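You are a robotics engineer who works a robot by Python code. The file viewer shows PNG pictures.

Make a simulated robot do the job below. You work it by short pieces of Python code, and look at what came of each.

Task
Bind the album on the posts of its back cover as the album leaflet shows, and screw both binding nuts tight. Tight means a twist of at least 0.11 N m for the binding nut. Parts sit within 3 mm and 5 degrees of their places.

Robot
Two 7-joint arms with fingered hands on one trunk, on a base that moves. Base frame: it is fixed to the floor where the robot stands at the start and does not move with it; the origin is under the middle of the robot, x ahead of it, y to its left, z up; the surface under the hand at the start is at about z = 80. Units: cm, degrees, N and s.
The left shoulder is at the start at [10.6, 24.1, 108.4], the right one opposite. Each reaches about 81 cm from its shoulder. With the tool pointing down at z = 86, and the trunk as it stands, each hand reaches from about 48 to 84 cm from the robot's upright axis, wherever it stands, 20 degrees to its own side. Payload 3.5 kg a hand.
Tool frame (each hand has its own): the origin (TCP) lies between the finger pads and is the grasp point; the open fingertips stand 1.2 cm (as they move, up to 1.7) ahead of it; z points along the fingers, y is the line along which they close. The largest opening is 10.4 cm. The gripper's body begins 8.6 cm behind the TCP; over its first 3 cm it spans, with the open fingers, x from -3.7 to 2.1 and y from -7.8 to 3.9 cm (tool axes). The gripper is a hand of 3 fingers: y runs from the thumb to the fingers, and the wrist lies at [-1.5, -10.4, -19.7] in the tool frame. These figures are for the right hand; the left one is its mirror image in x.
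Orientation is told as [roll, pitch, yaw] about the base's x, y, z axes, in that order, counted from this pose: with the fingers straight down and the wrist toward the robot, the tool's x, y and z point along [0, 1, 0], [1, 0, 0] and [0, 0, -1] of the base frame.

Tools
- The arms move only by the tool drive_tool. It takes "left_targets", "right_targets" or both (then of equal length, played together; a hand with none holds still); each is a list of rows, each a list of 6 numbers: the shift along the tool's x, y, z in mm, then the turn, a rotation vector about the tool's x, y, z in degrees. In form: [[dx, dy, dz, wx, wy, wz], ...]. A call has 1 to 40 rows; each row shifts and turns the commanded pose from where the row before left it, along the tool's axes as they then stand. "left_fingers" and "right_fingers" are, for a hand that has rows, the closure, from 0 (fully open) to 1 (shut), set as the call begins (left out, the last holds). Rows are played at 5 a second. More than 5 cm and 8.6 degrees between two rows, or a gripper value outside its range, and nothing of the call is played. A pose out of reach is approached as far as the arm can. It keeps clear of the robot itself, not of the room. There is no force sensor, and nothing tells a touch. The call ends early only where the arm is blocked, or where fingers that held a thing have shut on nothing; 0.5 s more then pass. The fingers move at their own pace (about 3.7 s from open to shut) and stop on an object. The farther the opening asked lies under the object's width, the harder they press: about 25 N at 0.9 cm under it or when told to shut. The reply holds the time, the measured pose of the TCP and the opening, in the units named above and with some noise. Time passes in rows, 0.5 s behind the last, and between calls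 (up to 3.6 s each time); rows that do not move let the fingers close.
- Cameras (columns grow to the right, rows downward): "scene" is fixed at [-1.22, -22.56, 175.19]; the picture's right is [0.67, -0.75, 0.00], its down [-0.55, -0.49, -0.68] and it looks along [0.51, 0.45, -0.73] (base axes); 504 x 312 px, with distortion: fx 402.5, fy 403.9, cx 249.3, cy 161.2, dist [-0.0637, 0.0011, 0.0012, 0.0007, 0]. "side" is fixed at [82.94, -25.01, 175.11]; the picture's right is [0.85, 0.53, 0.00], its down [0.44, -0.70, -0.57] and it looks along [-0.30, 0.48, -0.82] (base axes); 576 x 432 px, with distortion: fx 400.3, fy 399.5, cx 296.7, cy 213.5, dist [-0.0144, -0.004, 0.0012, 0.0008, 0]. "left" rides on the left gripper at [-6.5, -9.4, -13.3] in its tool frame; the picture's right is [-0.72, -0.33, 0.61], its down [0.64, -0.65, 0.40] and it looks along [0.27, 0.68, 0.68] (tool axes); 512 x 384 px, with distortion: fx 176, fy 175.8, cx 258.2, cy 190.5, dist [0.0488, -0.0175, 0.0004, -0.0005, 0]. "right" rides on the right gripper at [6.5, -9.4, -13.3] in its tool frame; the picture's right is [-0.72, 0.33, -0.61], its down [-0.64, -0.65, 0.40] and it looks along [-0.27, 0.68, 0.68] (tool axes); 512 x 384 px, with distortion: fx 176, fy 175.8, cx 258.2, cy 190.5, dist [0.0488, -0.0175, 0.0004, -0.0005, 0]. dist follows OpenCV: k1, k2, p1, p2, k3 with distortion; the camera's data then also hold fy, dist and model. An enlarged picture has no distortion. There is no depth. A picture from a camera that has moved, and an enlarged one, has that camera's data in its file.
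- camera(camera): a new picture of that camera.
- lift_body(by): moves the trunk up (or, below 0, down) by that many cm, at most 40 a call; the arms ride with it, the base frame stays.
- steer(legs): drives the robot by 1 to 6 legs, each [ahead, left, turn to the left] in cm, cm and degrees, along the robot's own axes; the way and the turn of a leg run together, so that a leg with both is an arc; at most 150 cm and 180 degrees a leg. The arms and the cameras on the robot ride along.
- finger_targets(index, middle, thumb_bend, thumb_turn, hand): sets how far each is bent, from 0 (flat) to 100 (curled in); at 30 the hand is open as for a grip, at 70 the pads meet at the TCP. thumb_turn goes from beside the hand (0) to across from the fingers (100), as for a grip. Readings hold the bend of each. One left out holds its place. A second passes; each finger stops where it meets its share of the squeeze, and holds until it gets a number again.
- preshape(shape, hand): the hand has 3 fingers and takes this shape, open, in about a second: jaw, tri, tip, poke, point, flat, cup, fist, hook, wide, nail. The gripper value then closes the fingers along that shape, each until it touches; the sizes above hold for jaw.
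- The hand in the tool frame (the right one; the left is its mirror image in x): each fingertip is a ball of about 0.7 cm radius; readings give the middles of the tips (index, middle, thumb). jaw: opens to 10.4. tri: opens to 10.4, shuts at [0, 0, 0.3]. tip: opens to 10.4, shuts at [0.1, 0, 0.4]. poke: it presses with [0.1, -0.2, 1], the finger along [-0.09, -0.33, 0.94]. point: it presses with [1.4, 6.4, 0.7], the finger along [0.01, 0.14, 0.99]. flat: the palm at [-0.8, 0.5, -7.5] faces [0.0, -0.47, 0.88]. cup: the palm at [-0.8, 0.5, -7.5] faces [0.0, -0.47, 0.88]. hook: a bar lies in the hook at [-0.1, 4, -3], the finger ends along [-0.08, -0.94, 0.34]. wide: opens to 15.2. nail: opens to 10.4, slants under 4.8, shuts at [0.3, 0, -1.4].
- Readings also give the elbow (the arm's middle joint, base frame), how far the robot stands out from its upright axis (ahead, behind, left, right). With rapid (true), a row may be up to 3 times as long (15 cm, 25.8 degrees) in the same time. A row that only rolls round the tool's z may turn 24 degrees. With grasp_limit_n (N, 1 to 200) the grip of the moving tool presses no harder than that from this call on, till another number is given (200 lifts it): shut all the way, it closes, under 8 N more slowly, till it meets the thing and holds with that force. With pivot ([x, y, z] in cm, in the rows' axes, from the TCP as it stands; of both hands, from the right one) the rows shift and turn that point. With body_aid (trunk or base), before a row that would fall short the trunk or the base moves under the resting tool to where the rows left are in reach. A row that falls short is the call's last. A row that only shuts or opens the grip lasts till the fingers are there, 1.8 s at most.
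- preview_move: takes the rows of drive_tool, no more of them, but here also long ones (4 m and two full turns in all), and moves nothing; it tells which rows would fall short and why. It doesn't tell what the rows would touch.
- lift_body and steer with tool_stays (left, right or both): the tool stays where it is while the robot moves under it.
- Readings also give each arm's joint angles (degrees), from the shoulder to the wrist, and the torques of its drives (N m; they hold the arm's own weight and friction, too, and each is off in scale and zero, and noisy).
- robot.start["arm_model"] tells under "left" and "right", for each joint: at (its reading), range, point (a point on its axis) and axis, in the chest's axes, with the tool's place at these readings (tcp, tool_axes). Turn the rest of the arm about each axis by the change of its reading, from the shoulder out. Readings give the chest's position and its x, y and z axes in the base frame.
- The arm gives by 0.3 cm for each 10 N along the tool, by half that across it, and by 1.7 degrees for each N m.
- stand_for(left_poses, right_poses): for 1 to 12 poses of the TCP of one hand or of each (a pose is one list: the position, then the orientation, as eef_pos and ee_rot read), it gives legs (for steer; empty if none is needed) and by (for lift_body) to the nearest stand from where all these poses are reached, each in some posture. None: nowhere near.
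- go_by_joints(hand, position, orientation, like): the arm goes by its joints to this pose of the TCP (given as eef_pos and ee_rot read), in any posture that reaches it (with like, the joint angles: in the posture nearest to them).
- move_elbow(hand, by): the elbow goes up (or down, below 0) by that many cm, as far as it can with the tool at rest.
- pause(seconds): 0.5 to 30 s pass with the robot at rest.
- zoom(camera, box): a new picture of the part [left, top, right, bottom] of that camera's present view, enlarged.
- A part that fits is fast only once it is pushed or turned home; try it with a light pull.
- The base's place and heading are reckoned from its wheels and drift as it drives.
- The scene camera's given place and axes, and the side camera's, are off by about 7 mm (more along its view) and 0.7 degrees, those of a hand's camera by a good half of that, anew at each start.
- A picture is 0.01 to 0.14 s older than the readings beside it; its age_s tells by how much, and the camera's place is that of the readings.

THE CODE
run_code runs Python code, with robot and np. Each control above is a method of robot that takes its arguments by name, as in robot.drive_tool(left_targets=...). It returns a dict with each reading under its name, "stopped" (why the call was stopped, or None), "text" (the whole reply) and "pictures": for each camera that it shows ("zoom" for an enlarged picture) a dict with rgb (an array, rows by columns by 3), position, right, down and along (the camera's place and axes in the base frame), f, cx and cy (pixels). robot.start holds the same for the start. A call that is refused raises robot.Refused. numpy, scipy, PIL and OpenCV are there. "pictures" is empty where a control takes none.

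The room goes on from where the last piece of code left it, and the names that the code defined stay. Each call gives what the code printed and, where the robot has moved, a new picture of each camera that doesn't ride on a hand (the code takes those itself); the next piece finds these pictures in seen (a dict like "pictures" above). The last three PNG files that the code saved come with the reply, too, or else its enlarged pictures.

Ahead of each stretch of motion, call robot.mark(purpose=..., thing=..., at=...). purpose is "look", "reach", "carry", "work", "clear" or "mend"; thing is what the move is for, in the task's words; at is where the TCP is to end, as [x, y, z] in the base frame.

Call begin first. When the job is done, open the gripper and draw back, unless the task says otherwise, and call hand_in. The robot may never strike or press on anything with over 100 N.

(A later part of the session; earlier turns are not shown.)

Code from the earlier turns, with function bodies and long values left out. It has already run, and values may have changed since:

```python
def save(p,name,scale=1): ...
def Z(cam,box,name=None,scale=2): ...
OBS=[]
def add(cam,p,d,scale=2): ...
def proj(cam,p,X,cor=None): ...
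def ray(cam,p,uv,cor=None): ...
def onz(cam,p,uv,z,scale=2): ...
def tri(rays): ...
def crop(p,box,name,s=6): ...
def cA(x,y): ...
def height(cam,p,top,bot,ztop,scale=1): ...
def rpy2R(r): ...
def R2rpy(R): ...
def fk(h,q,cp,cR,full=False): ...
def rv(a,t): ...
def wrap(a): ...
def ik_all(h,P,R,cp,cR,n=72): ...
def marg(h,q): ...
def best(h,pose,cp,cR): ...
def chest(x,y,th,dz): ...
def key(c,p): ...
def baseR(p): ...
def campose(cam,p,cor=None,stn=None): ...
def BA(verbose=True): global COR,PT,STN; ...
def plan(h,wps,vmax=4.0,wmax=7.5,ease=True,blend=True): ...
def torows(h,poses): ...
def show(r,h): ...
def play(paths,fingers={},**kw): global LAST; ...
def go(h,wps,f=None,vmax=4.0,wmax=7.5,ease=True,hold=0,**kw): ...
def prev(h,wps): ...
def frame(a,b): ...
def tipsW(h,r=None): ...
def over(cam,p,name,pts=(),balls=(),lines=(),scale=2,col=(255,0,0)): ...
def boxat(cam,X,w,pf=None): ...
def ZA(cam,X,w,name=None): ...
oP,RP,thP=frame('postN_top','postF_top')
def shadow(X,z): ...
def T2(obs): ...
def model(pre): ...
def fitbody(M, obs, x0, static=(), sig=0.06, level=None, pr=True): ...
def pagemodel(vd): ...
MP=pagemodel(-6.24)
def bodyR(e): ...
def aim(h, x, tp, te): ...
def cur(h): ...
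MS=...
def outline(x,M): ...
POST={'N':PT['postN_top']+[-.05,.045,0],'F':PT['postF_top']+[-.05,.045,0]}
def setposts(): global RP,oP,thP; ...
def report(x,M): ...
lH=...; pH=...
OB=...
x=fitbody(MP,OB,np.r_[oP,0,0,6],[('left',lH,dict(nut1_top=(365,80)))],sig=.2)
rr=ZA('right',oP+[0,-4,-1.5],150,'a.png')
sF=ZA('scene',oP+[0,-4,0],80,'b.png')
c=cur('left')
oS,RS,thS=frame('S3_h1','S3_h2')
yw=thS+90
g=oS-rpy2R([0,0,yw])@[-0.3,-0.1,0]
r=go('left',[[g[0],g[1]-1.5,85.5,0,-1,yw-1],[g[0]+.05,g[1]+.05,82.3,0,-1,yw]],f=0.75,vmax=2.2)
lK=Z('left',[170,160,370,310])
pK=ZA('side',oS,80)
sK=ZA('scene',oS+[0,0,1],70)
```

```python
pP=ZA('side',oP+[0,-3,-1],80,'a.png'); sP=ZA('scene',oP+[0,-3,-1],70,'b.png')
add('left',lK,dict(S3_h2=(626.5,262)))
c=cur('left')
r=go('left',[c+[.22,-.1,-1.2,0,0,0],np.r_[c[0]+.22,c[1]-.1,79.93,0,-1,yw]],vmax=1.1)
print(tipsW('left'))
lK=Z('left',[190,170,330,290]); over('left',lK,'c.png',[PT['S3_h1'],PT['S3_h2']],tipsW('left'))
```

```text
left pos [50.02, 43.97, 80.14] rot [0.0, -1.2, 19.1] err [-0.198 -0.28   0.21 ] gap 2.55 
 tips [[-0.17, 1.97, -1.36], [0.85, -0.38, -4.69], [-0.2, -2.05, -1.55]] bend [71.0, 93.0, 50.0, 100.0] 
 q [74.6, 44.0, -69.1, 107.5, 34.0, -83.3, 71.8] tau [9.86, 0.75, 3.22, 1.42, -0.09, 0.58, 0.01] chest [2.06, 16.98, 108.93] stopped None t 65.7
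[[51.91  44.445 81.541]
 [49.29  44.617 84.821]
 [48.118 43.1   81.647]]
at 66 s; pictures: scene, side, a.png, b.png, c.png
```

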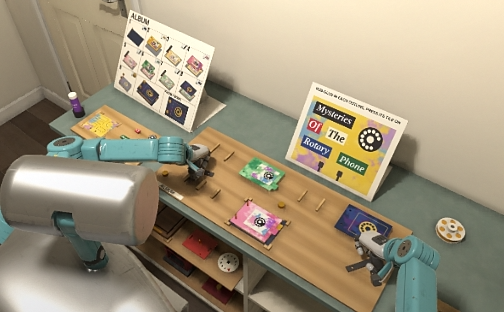

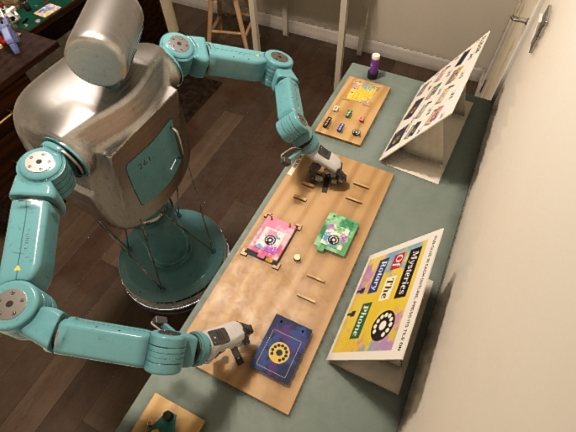

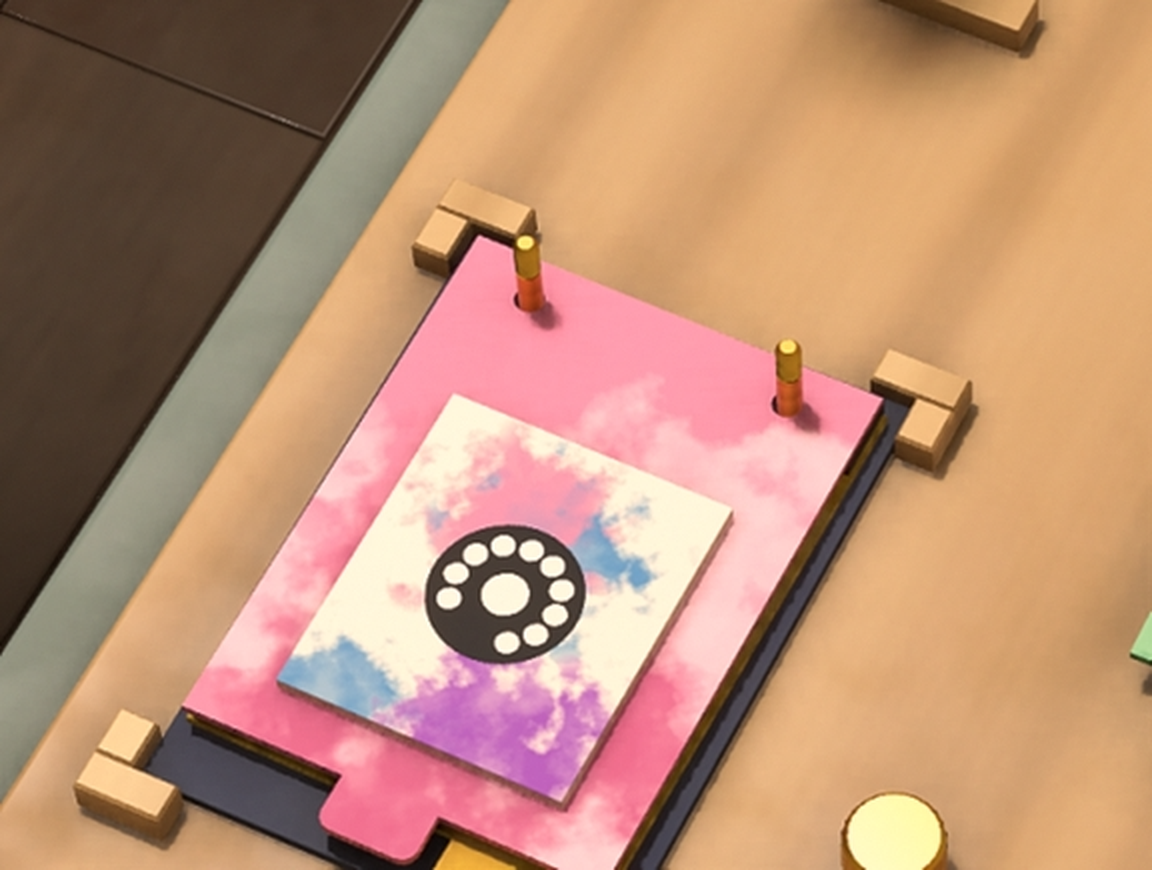

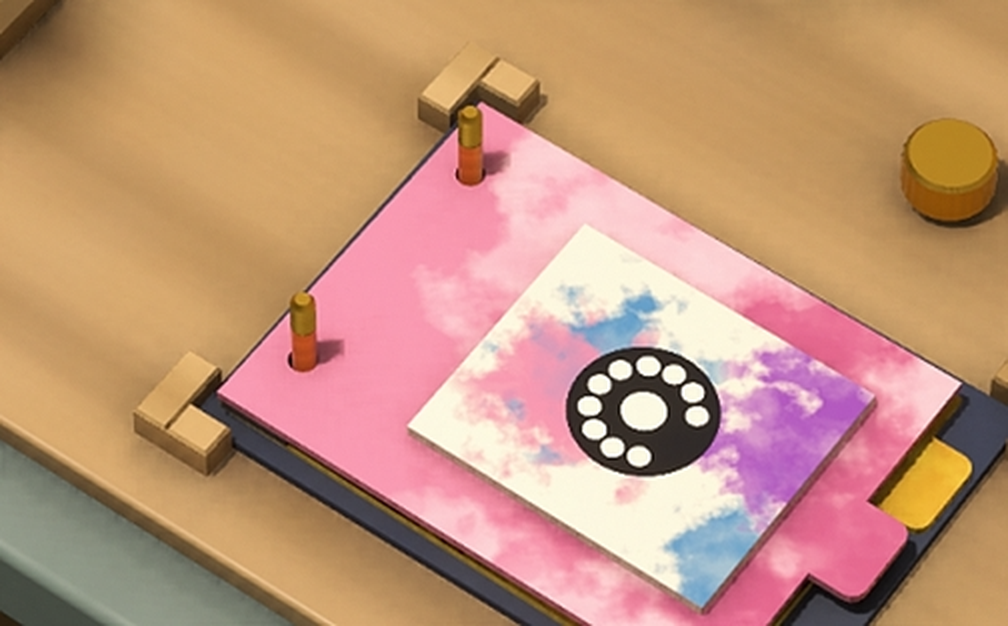

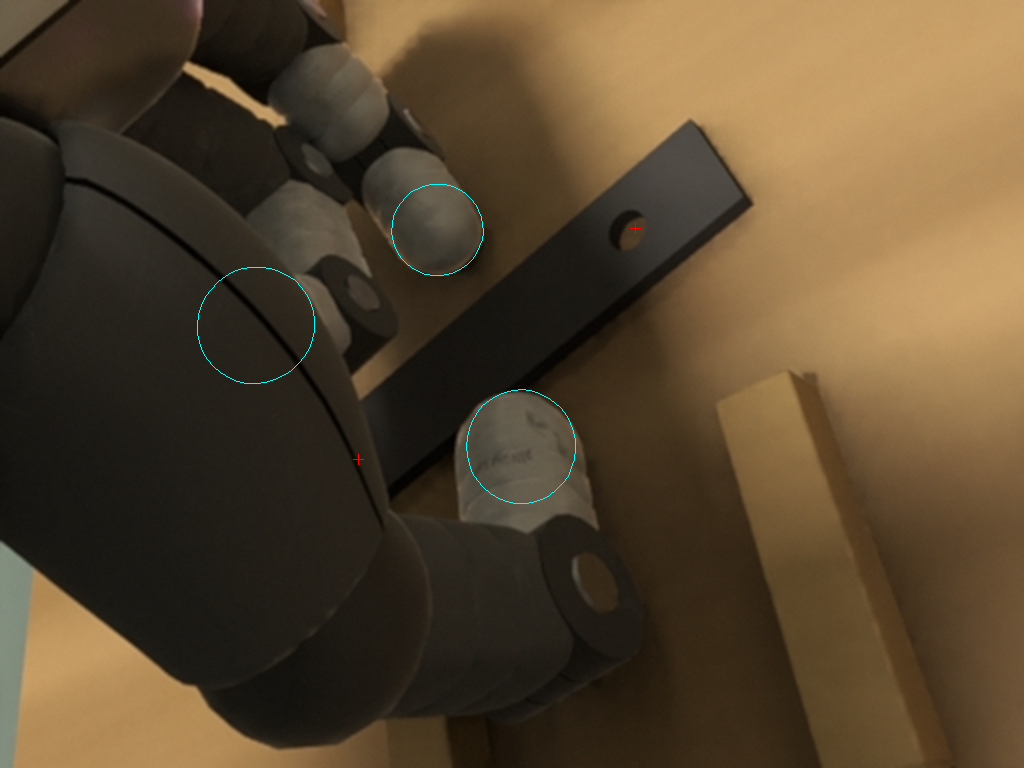

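```python
PT['P2_dial'],e=T2([('side',pP,(506,594)),('scene',sP,(644,411))]); print(PT['P2_dial'],e,RP.T@(PT['P2_dial']-oP))
r=play({'left':[cur('left')]},{'left':1.0},grasp_limit_n=5)
if 0.8<r['left_finger_gap']<1.7:
    robot.mark(purpose='carry',thing='second spacer strip',at=[47.2,23.4,81.4])
    c=cur('left')
    r=play({'left':[c+[0,0,dz,0,0,0] for dz in(.6,1.4,2.2)]})
lK=Z('left',[190,170,330,290],'c.png')
pK=ZA('side',oS,80,'a.png')
sK=ZA('scene',oS+[0,0,1],70,'b.png')
```

```text
[47.495 17.264 82.014] [0.019, 0.019] [-0.111 -6.269 -1.686]
left pos [50.06, 43.95, 80.13] rot [-0.1, -1.3, 19.2] err [-0.158 -0.3    0.2  ] gap 1.11 
 tips [[-0.36, 1.29, -1.41], [0.88, -0.42, -5.23], [-0.29, -1.56, -1.54]] bend [74.0, 96.0, 50.0, 100.0] 
 q [74.6, 44.0, -69.1, 107.5, 33.9, -83.2, 71.9] tau [9.64, 1.03, 3.18, 1.4, -0.04, 0.37, -0.01] chest [2.08, 16.98, 108.92] stopped None t 67.5
left pos [50.12, 44.19, 82.2] rot [0.0, -1.0, 19.2] err [-0.098 -0.06   0.07 ] gap 1.09 
 tips [[-0.45, 1.22, -1.29], [0.96, -0.3, -5.73], [-0.29, -1.56, -1.54]] bend [74.0, 100.0, 50.0, 100.0] 
 q [76.3, 44.3, -67.7, 108.6, 36.1, -85.6, 70.8] tau [11.29, 1.52, 4.73, 1.99, -0.43, 0.16, 0.04] chest [2.1, 16.85, 108.89] stopped None t 68.6
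at 69 s; pictures: scene, side, c.png, a.png, b.png
```

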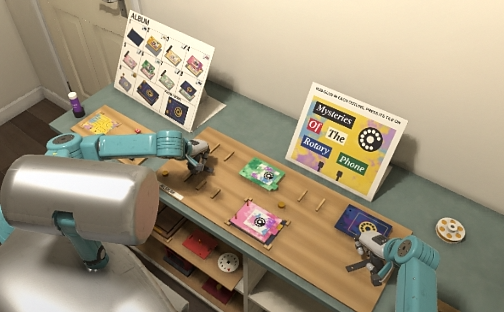

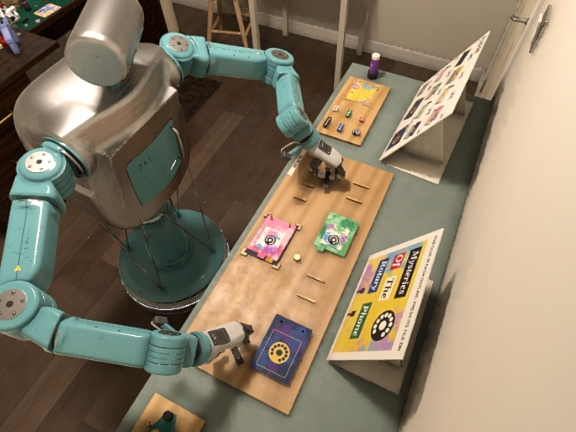

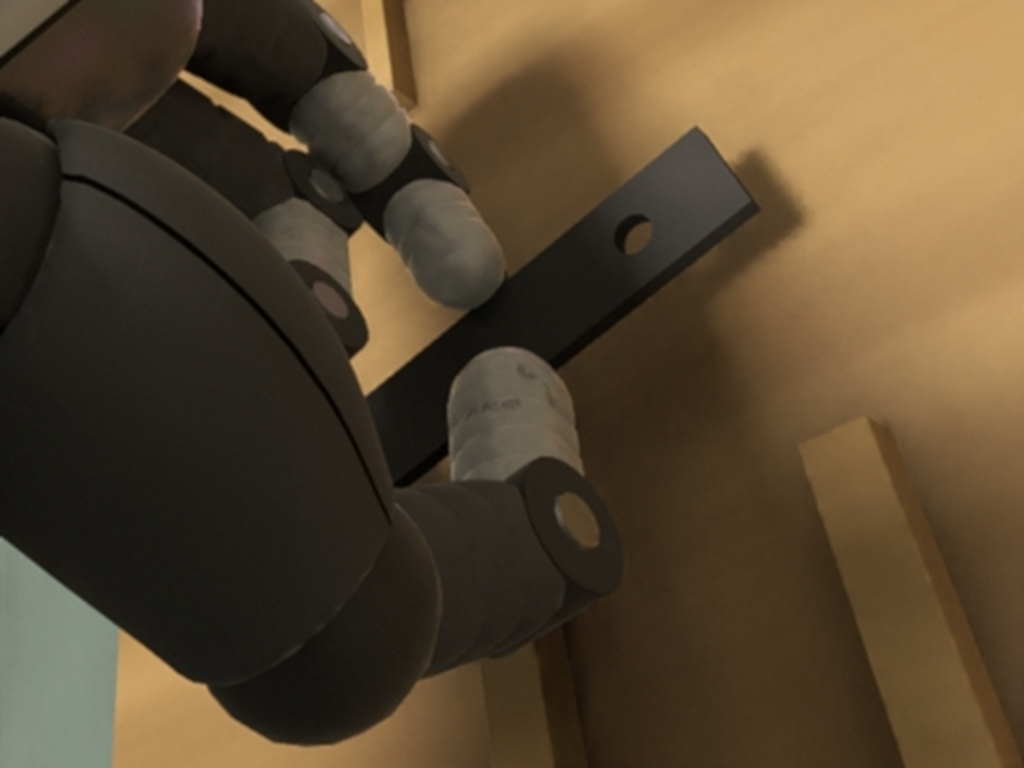

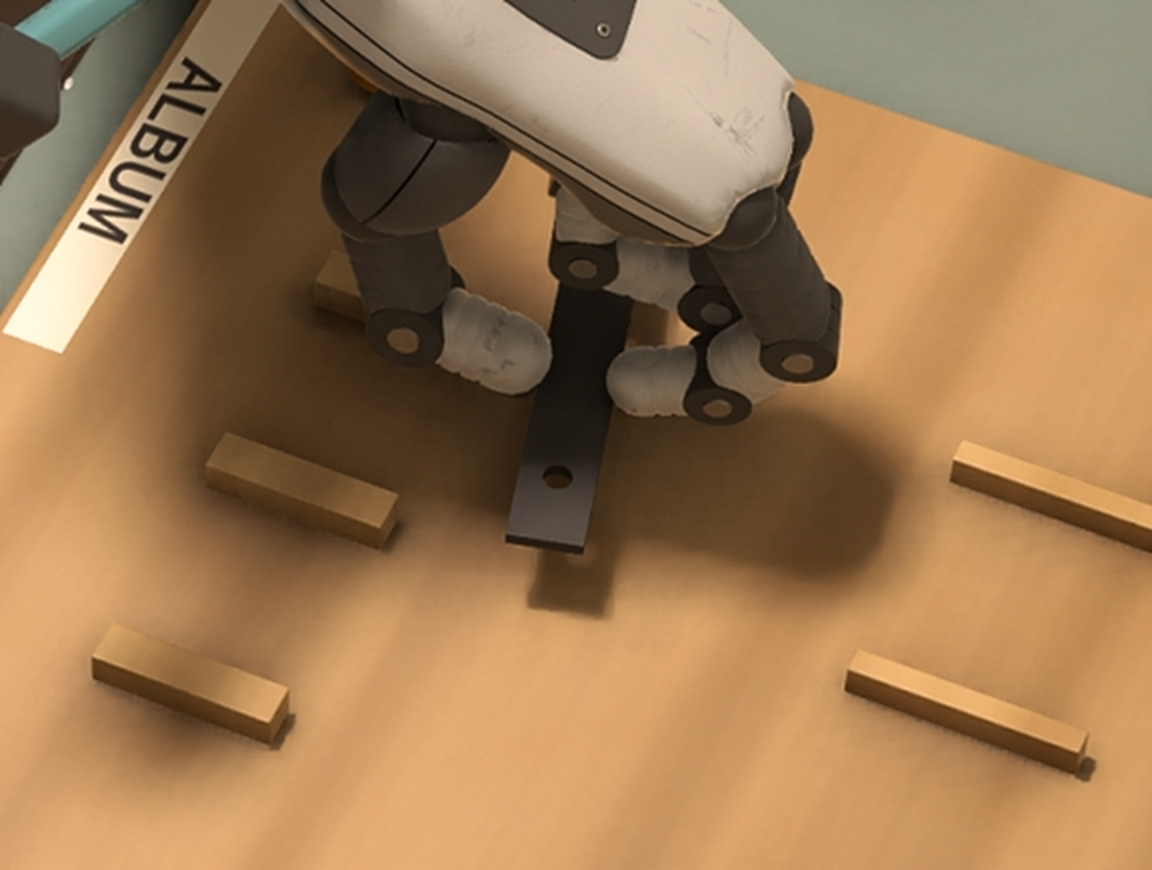

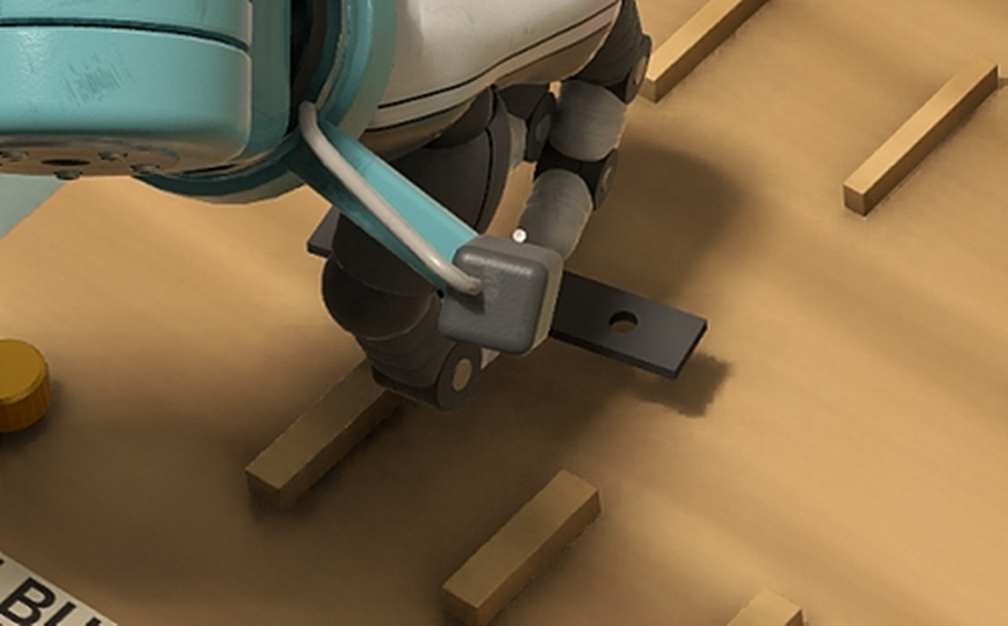

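```python
x=fitbody(MS,[('left',lK,dict(hN=(633.5,235),NR=(697,126),NL=(753,200))),('side',pK,dict(hN=(557,476),NL=(506,535),NR=(584,546))),('scene',sK,dict(hN=(624,321),NR=(707,320),NL=(676,370),FL=(306,243)))],[50,44,83.2,0,0,109],level=5,sig=.15)
x[3]=0
w=aim('left',x,oP+[0,0,1.0],[0,0,thP]); print(w)
c=cur('left')
W=[[c[0]-.3,c[1]-2,84.0,0,-1,c[5]-8],[w[0]+.3,w[1]+2,w[2]+.9,w[3],w[4],w[5]+6],w]
prev('left',W)
r=go('left',W,vmax=3,wmax=7.5)
lK=Z('left',[180,150,360,300],'c.png')
pK=ZA('side',oP,80,'a.png')
sK=ZA('scene',oP,70,'b.png')
```

```text
body [ 49.922  44.012  83.025   0.57   -3.707 111.141] sd [0.015 0.015 0.025 0.703 0.295 0.231] 
stn [ 0.028  0.072 -0.034  0.002  0.001  0.   ] res [ 0.2 -0.1  0.1  0.1 -0.3  0.   0.   0.6  0.7 -1.  -0.5 -0.2  0.   0.7  0.3 -0.7  0.5  0.8 -0.3 -0.2  0.2  0.5 -0.2  0.   0.   0.   0.1 -0.7]
[ 46.973  23.15   83.799  -3.706  -1.124 -85.175]
every row is in reach
left fingertips at the last pose, as now bent (base frame): [[46.7, 21.8, 85.2], [48.1, 23.6, 89.4], [46.6, 24.5, 85.3]]
left pos [46.92, 23.04, 83.86] rot [-3.6, -1.2, -85.1] err [-0.053 -0.11   0.061] gap 1.09 
 tips [[-0.33, 1.19, -1.27], [0.96, -0.3, -5.73], [-0.23, -1.51, -1.53]] bend [74.0, 100.0, 50.0, 100.0] 
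 q [83.9, 21.1, -68.8, 79.9, 95.4, -71.3, -38.8] tau [13.64, -0.35, 4.81, 1.81, 0.57, 0.32, -0.06] chest [2.02, 16.96, 108.94] stopped None t 72.3
at 72 s; pictures: scene, side, c.png, a.png, b.png
```

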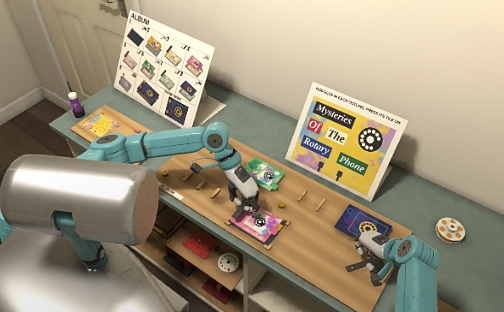

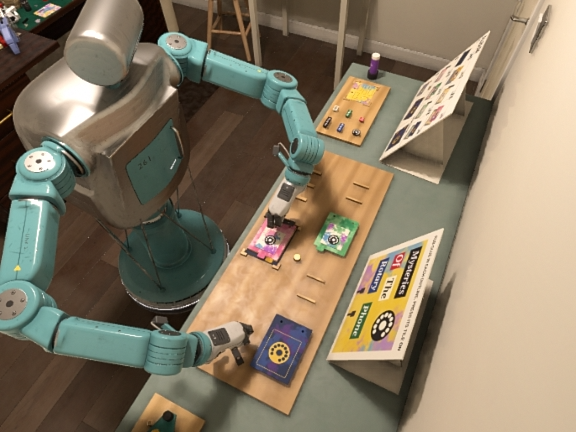

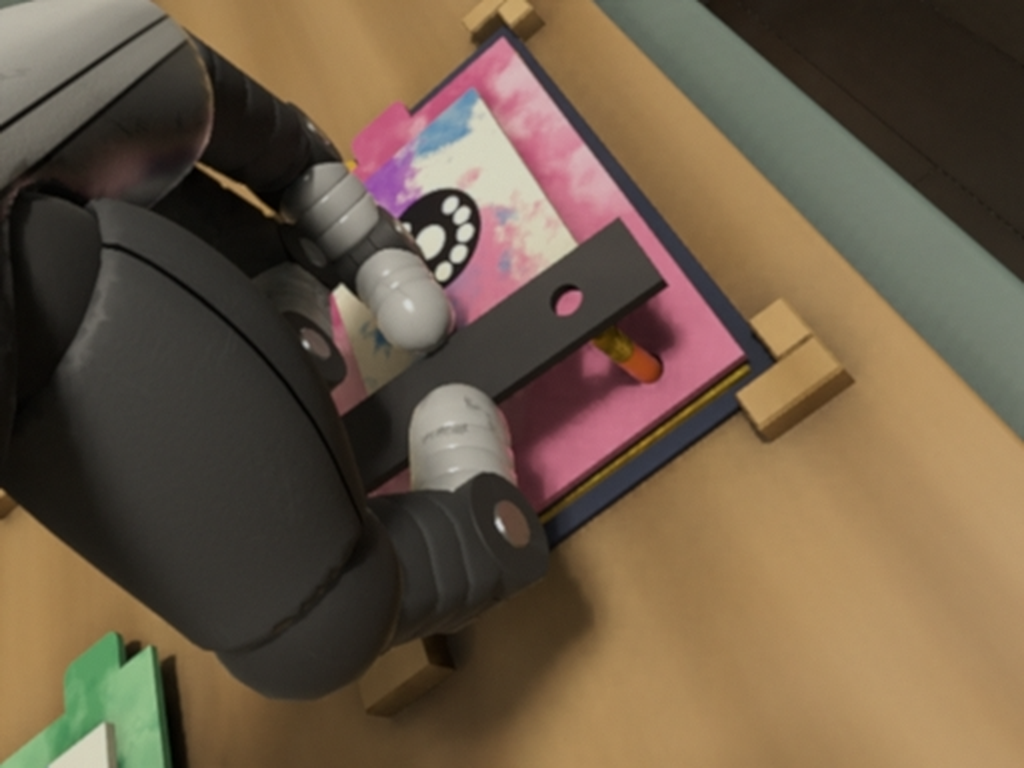

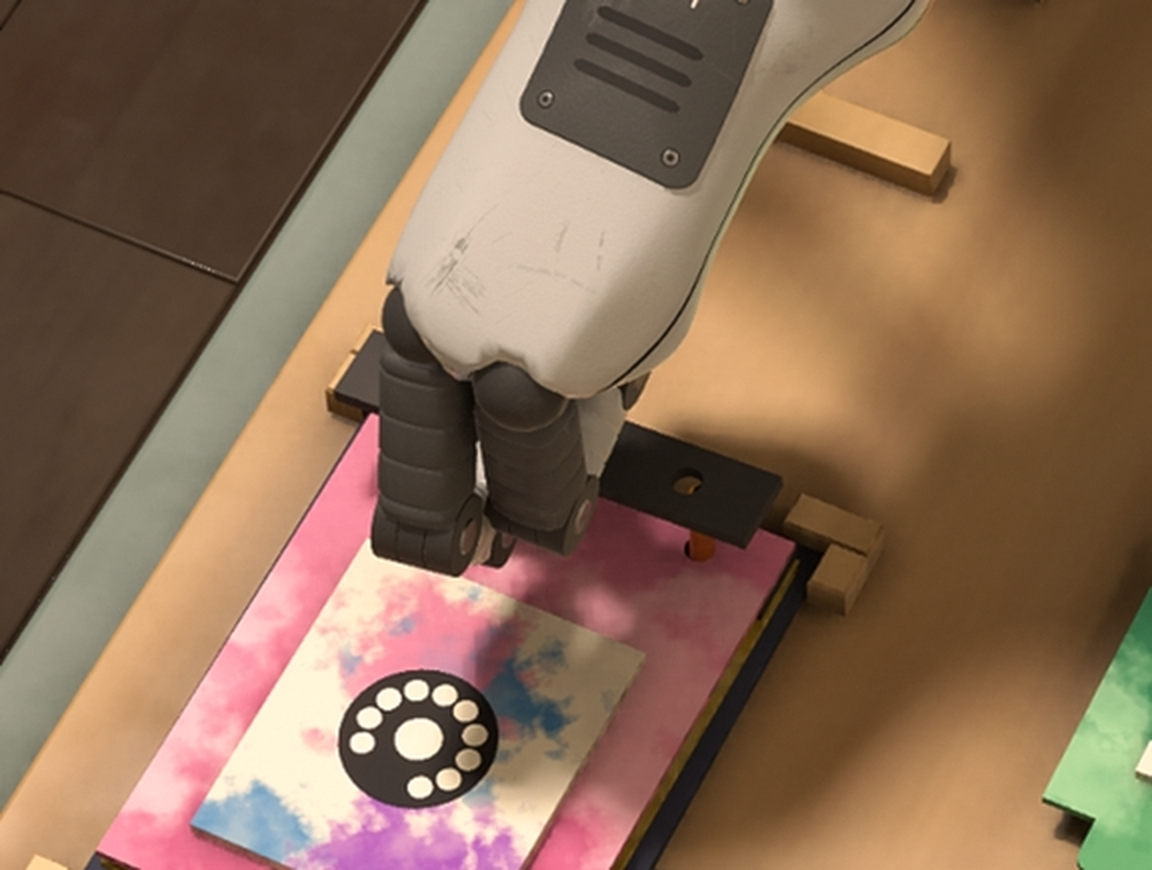

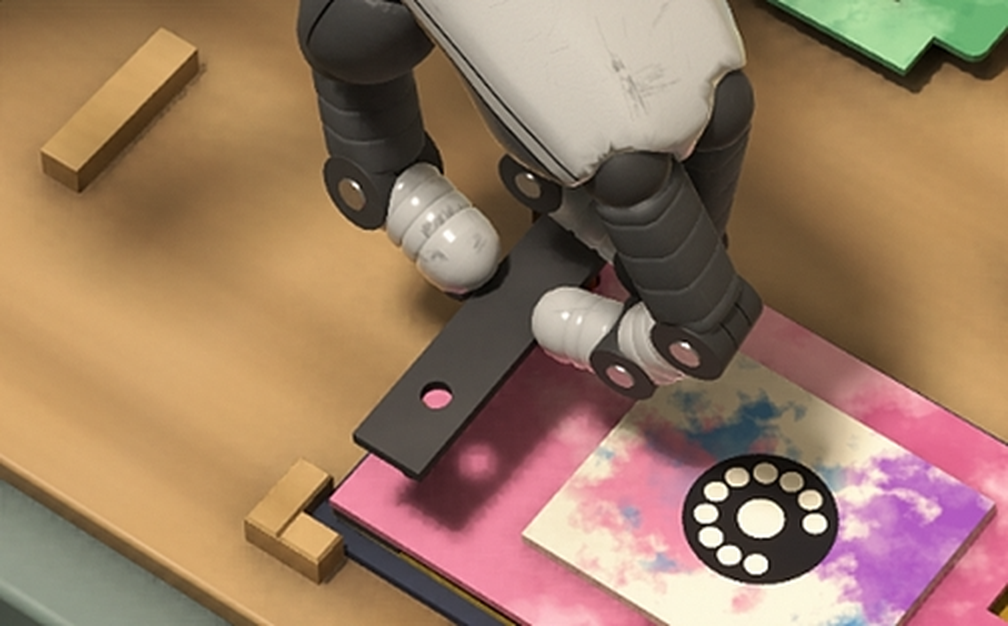

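```python
OB=[('left',lK,dict(hN=(566.5,300),NR=(618,217),NL=(666,284))),('side',pK,dict(hF=(688,482),FL=(782,476),FR=(745,542),NR=(333,392))),('scene',sK,dict(hN=(436,395),NL=(352,435),NR=(418,473)))]
x=fitbody(MS,OB[1:],np.r_[oP,0,0,6]); report(x,MS)
x=fitbody(MS,OB,np.r_[oP,0,0,6],[('left',lK,dict(P2_dial=(430,244),G_NR=(153,645)))],sig=.2); report(x,MS)
add('left',lK,dict(G_NR=(153,645),T2_h=(566.5,300),T2_c=(666,284),T2_d=(618,217))); add('scene',sK,dict(T2_h=(436,395),T2_c=(352,435),T2_d=(418,473))); add('side',pK,dict(T2_d=(333,392)))
if np.linalg.norm((x[:3]-oP)[:2])<.8 and abs(x[4])<8:
    x[3]=0
    P=[aim('left',x,oP+[0,0,dz]+(x[:3]-oP)*[k,k,0],[0,x[4]*k,thP+(x[5]-thP)*k]) for dz,k in[(0.85,.3),(0.6,0)]]
    r=play({'left':P})
    lK=Z('left',[180,150,360,300],'c.png')
    pK=ZA('side',oP,80,'a.png')
    sK=ZA('scene',oP,70,'b.png')
```

```text
body [46.942 22.971 84.614  0.095 -3.879  6.201] sd [0.01  0.01  0.017 0.936 0.349 0.201] 
stn [0. 0. 0. 0. 0. 0.] res [-0.4 -0.7  0.5  1.3  0.3 -0.9  0.3 -1.  -0.2  0.4  0.6 -1.3  0.5  2.1  0.   0.   0.   0.   0.   0. ]
N hole-post [ 0.071 -0.508  0.721]
F hole-post [ 0.065 -0.557  1.107]
body [46.956 22.961 84.627 -2.881 -4.418  5.936] sd [0.008 0.009 0.015 0.722 0.255 0.149] 
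stn [-0.081 -0.078 -0.06   0.001  0.002  0.018] res [ 0.3  2.2  1.8  2.1 -1.7 -3.7 -0.5 -0.6  0.5  2.8 -0.6 -2.7  1.  -1.7  0.4  0.2  1.2  0.1  0.3  0.9 -0.3 -0.7 -0.1  0.2 -0.4 -0.4 -0.3  0.   0.   0.3]
N hole-post [ 0.085 -0.505  0.708]
F hole-post [ 0.078 -0.581  1.147]
left pos [46.76, 23.56, 83.55] rot [-8.0, -1.0, -84.0] err [-0.065 -0.126  0.079] gap 1.09 
 tips [[-0.33, 1.19, -1.27], [0.96, -0.3, -5.73], [-0.23, -1.51, -1.53]] bend [74.0, 100.0, 50.0, 100.0] 
 q [83.8, 20.3, -68.2, 75.8, 98.1, -74.0, -39.4] tau [13.81, -1.47, 4.2, 1.78, 0.47, 0.43, -0.03] chest [2.02, 16.96, 108.94] stopped None t 73.2
at 73 s; pictures: scene, side, c.png, a.png, b.png
```

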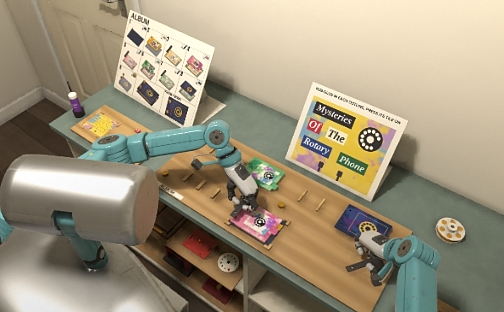

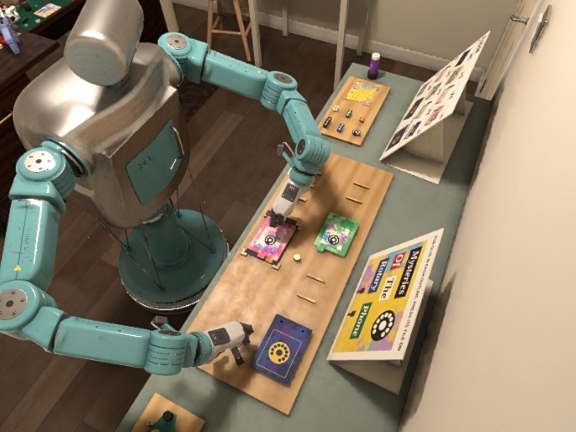

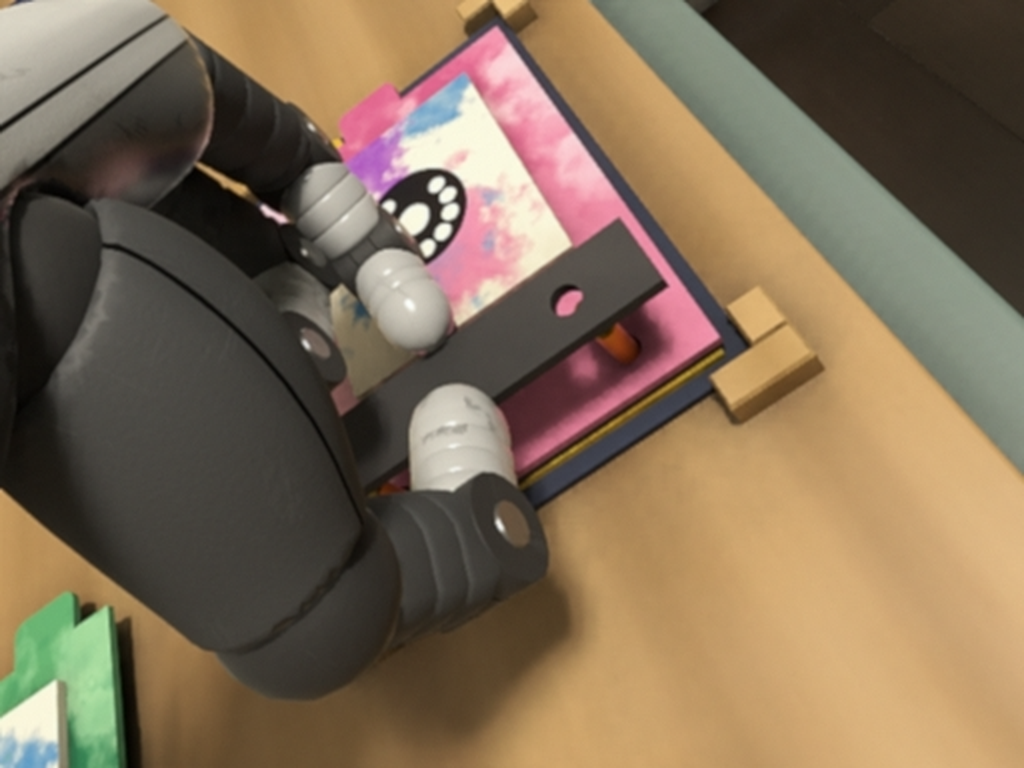

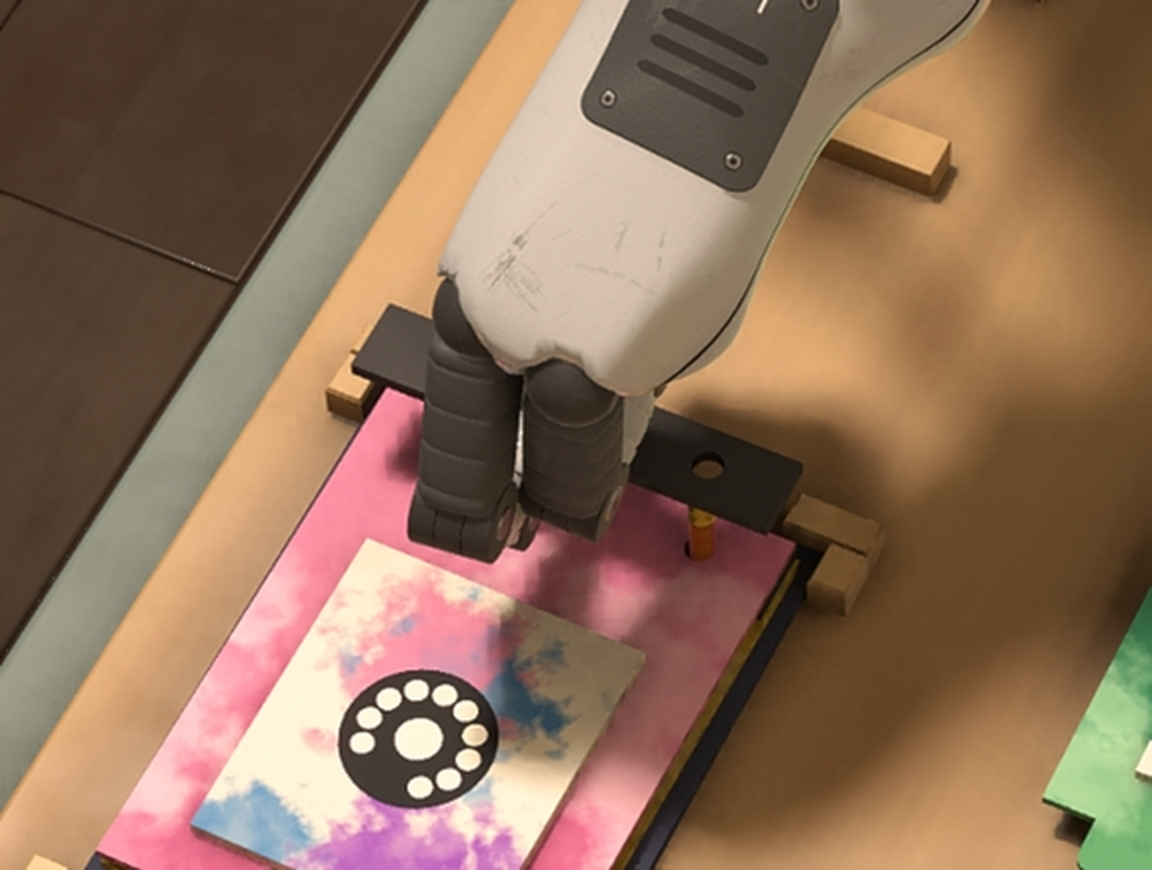

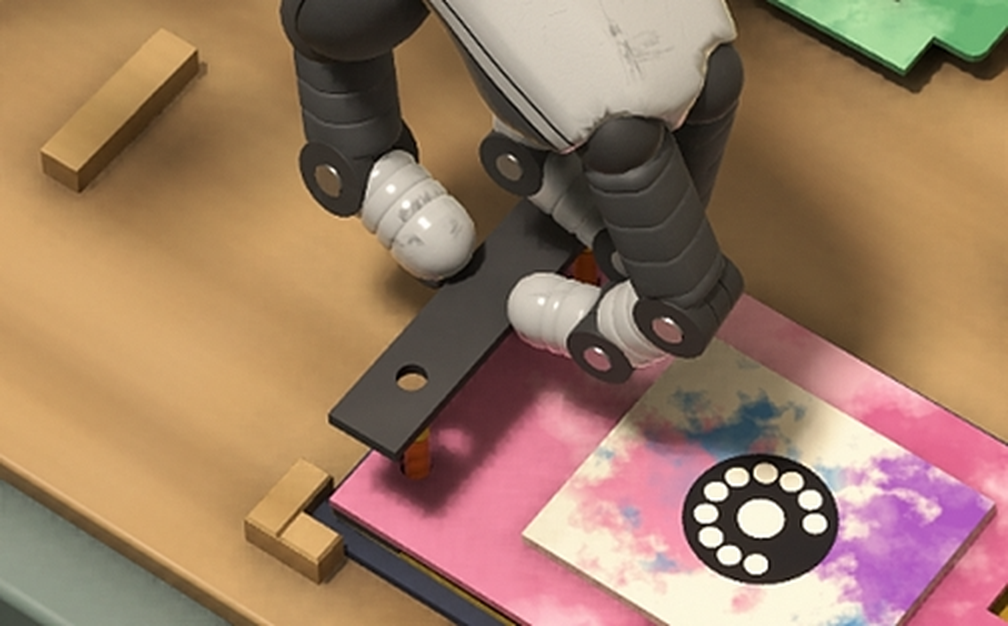

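```python
OBS[:]=[o for o in OBS if o[2]!='T2_c']
OB=[('left',lK,dict(hN=(566.5,300),NR=(618,217))),('side',pK,dict(hF=(708.5,464.5),FL=(803,464),FR=(768,527),NR=(352,367),NL=(389,303))),('scene',sK,dict(hN=(412,377),NL=(328,415),NR=(396,453)))]
x=fitbody(MS,OB[1:],np.r_[oP,0,0,6]); report(x,MS)
x=fitbody(MS,OB,np.r_[oP,0,0,6],[('left',lK,dict(P2_dial=(415,221),G_NR=(110,606)))],sig=.2); report(x,MS)
```

```text
body [46.937 23.653 84.408 -0.099  0.129  7.187] sd [0.008 0.011 0.019 0.794 0.3   0.178] 
stn [0. 0. 0. 0. 0. 0.] res [ 0.6  1.1  0.4 -1.2 -0.2  0.1 -0.9 -1.4  0.1  1.5 -0.4  0.7  1.  -1.3 -0.8  0.5  0.   0.   0.   0.   0.   0. ]
N hole-post [0.065 0.126 0.71 ]
F hole-post [0.061 0.173 0.706]
body [46.935 23.656 84.403 -0.359  0.28   7.278] sd [0.007 0.011 0.018 0.751 0.274 0.163] 
stn [ 0.234 -0.01  -0.041 -0.011  0.004  0.009] res [-0.8 -0.   0.9  0.1  0.7  1.2  0.5 -1.1  0.   0.1 -1.1 -1.6 -0.2  1.5 -0.4  0.7  1.1 -1.1 -0.7  0.2 -0.8 -0.1  0.5  0.   1.2 -0.1 -0.2 -0.2  0.1  0.1]
N hole-post [0.063 0.124 0.713]
F hole-post [0.058 0.18  0.693]
at 73 s; pictures: none, as the robot has not moved
```

```python
x[3]=0
r=play({'left':[aim('left',x,oP+[0,0,.42],[0,0,thP])]})
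lK=Z('left',[180,150,360,300],'c.png')
pK=ZA('side',oP,80,'a.png')
sK=ZA('scene',oP,70,'b.png')
```

```text
left pos [46.68, 23.32, 83.33] rot [-8.0, -1.3, -84.8] err [-0.089 -0.216  0.142] gap 1.09 
 tips [[-0.33, 1.19, -1.27], [0.96, -0.3, -5.73], [-0.23, -1.51, -1.53]] bend [74.0, 100.0, 50.0, 100.0] 
 q [83.4, 20.1, -68.2, 75.7, 98.2, -73.8, -40.3] tau [14.73, -1.23, 4.17, 2.29, 0.48, 0.25, 0.0] chest [2.02, 16.97, 108.94] stopped None t 73.9
at 74 s; pictures: scene, side, c.png, a.png, b.png
```

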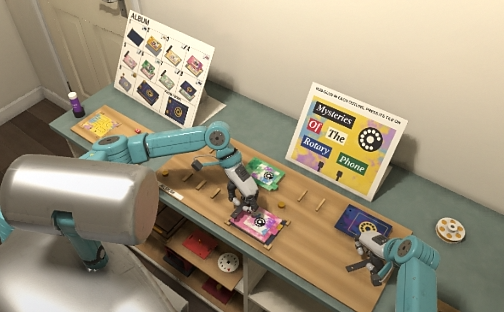

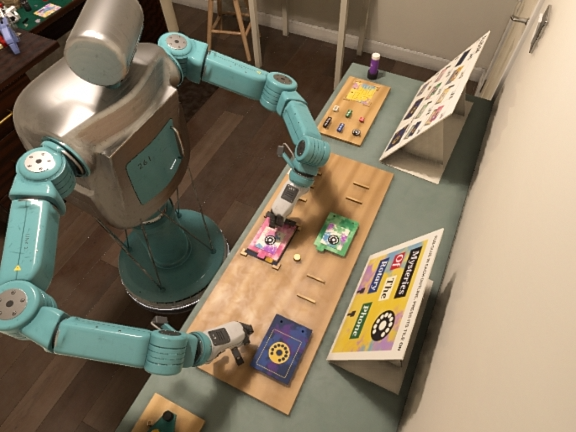

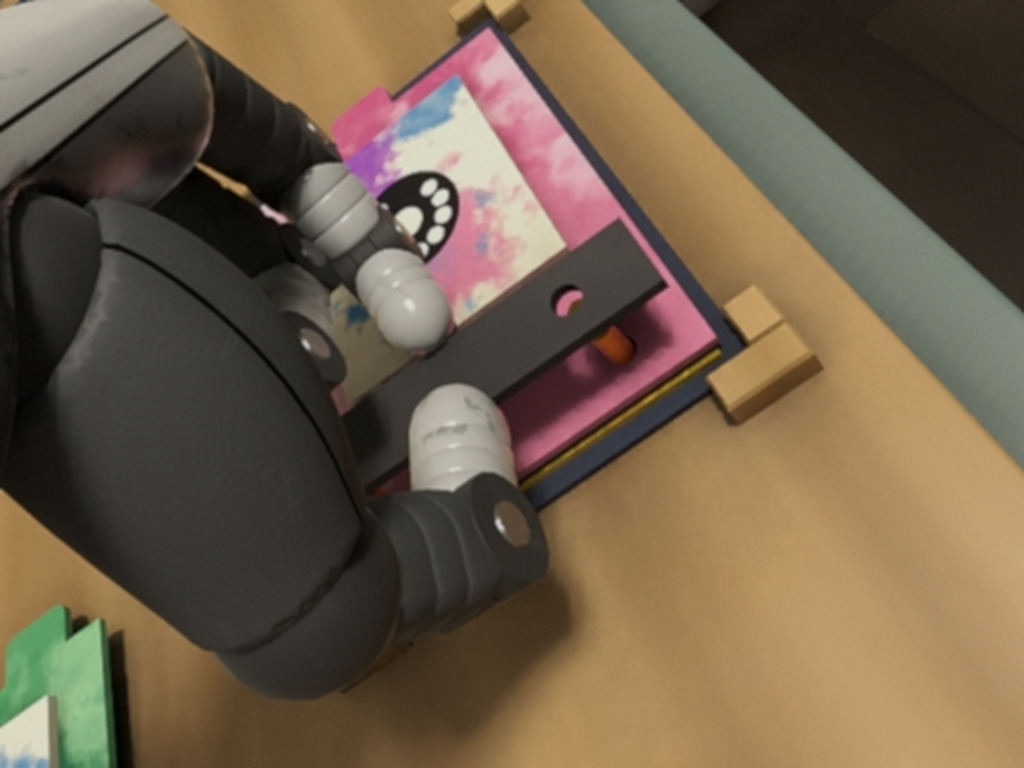

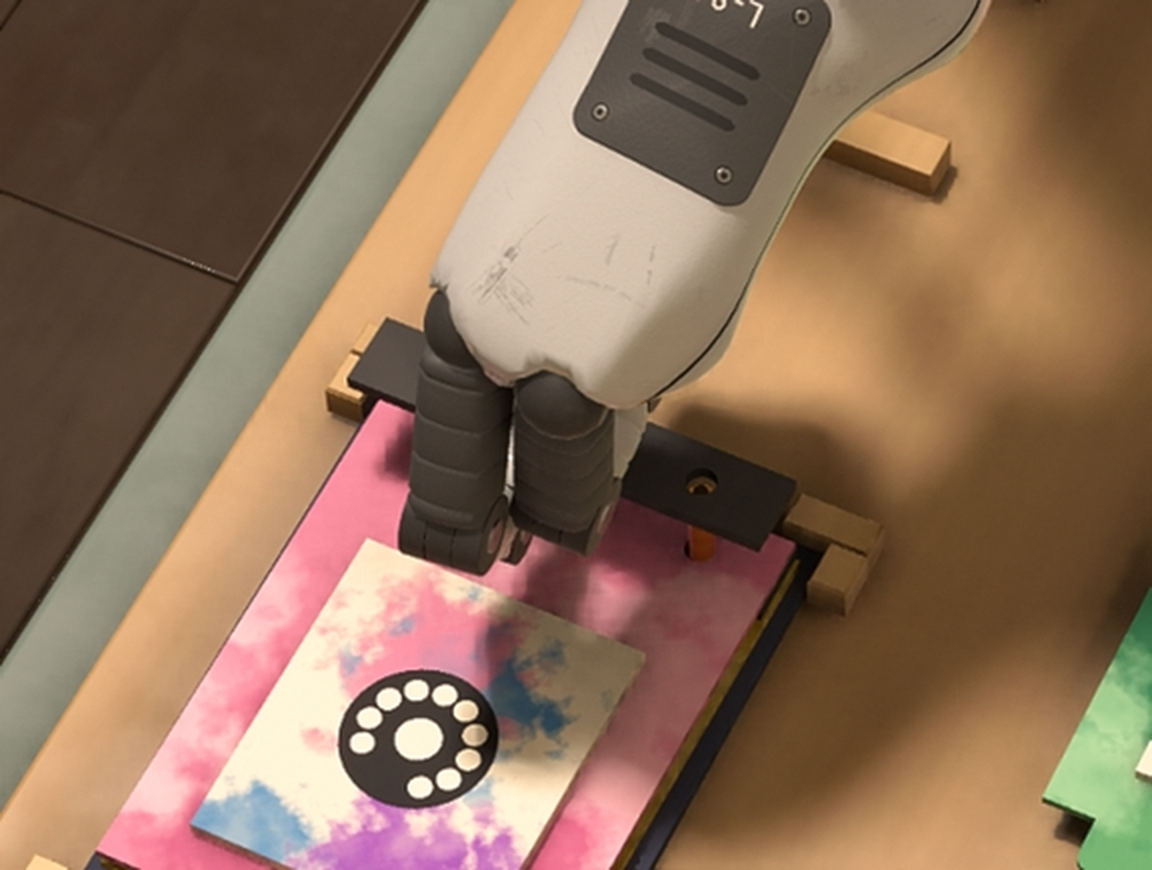

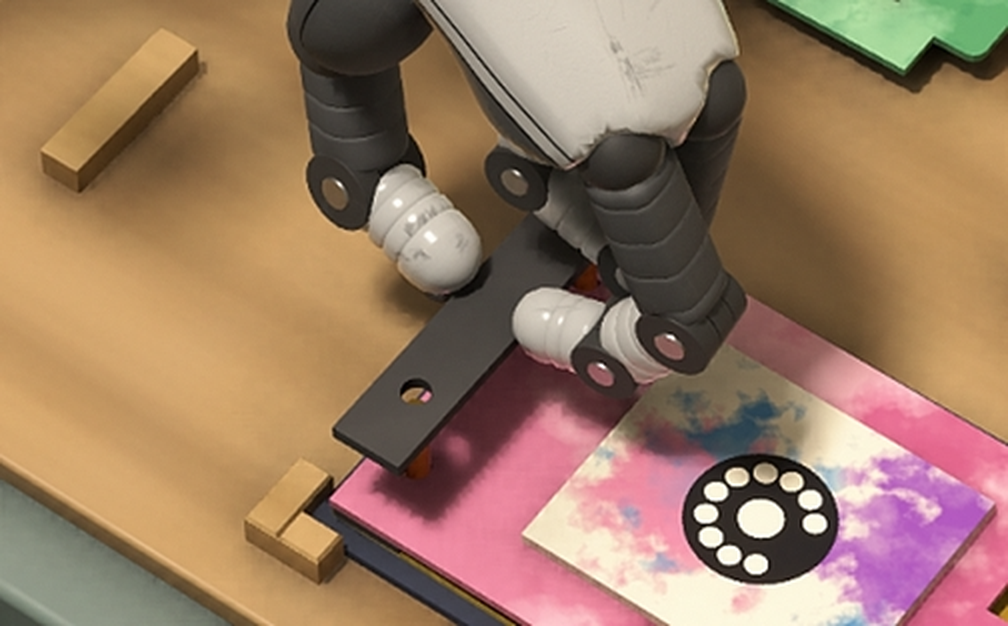

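```python
OB=[('side',pK,dict(hF=(702,481.5),FL=(797,481),FR=(761,544),NR=(347,380),NL=(385,317))),('scene',sK,dict(hN=(416,391.5),NL=(332,429),NR=(400,468)))]
x=fitbody(MS,OB,np.r_[oP,0,0,6]); report(x,MS)
if np.linalg.norm((x[:3]-oP)[:2])<.1:
    x[3]=0
    r=play({'left':[aim('left',x,oP+[0,0,dz],[0,0,thP]) for dz in(.15,-.2,-.6,-1.0)]})
    lK=Z('left',[180,150,360,300],'c.png')
    pK=ZA('side',oP,80,'a.png')
    sK=ZA('scene',oP,70,'b.png')
```

```text
body [46.904 23.489 84.072 -0.116  0.398  6.735] sd [0.008 0.011 0.019 0.799 0.302 0.178] 
stn [0. 0. 0. 0. 0. 0.] res [ 0.9  0.5 -0.1 -0.9 -0.2  0.2 -0.3 -1.3  0.1  0.7  0.2  1.4  1.4 -0.9 -1.1  0.2  0.   0.   0.   0.   0.   0. ]
N hole-post [ 0.029 -0.016  0.387]
F hole-post [ 0.03  -0.013  0.356]
left pos [46.62, 23.48, 81.7] rot [-7.5, -0.9, -84.8] err [-0.126 -0.071 -0.115] gap 1.09 
 tips [[-0.33, 1.19, -1.27], [0.96, -0.3, -5.73], [-0.23, -1.51, -1.53]] bend [74.0, 100.0, 50.0, 100.0] 
 q [82.0, 20.1, -68.8, 75.7, 96.9, -72.7, -41.0] tau [13.63, -1.21, 4.29, 2.08, 0.51, 0.27, -0.05] chest [2.02, 16.96, 108.94] stopped None t 75.1
at 75 s; pictures: scene, side, c.png, a.png, b.png
```

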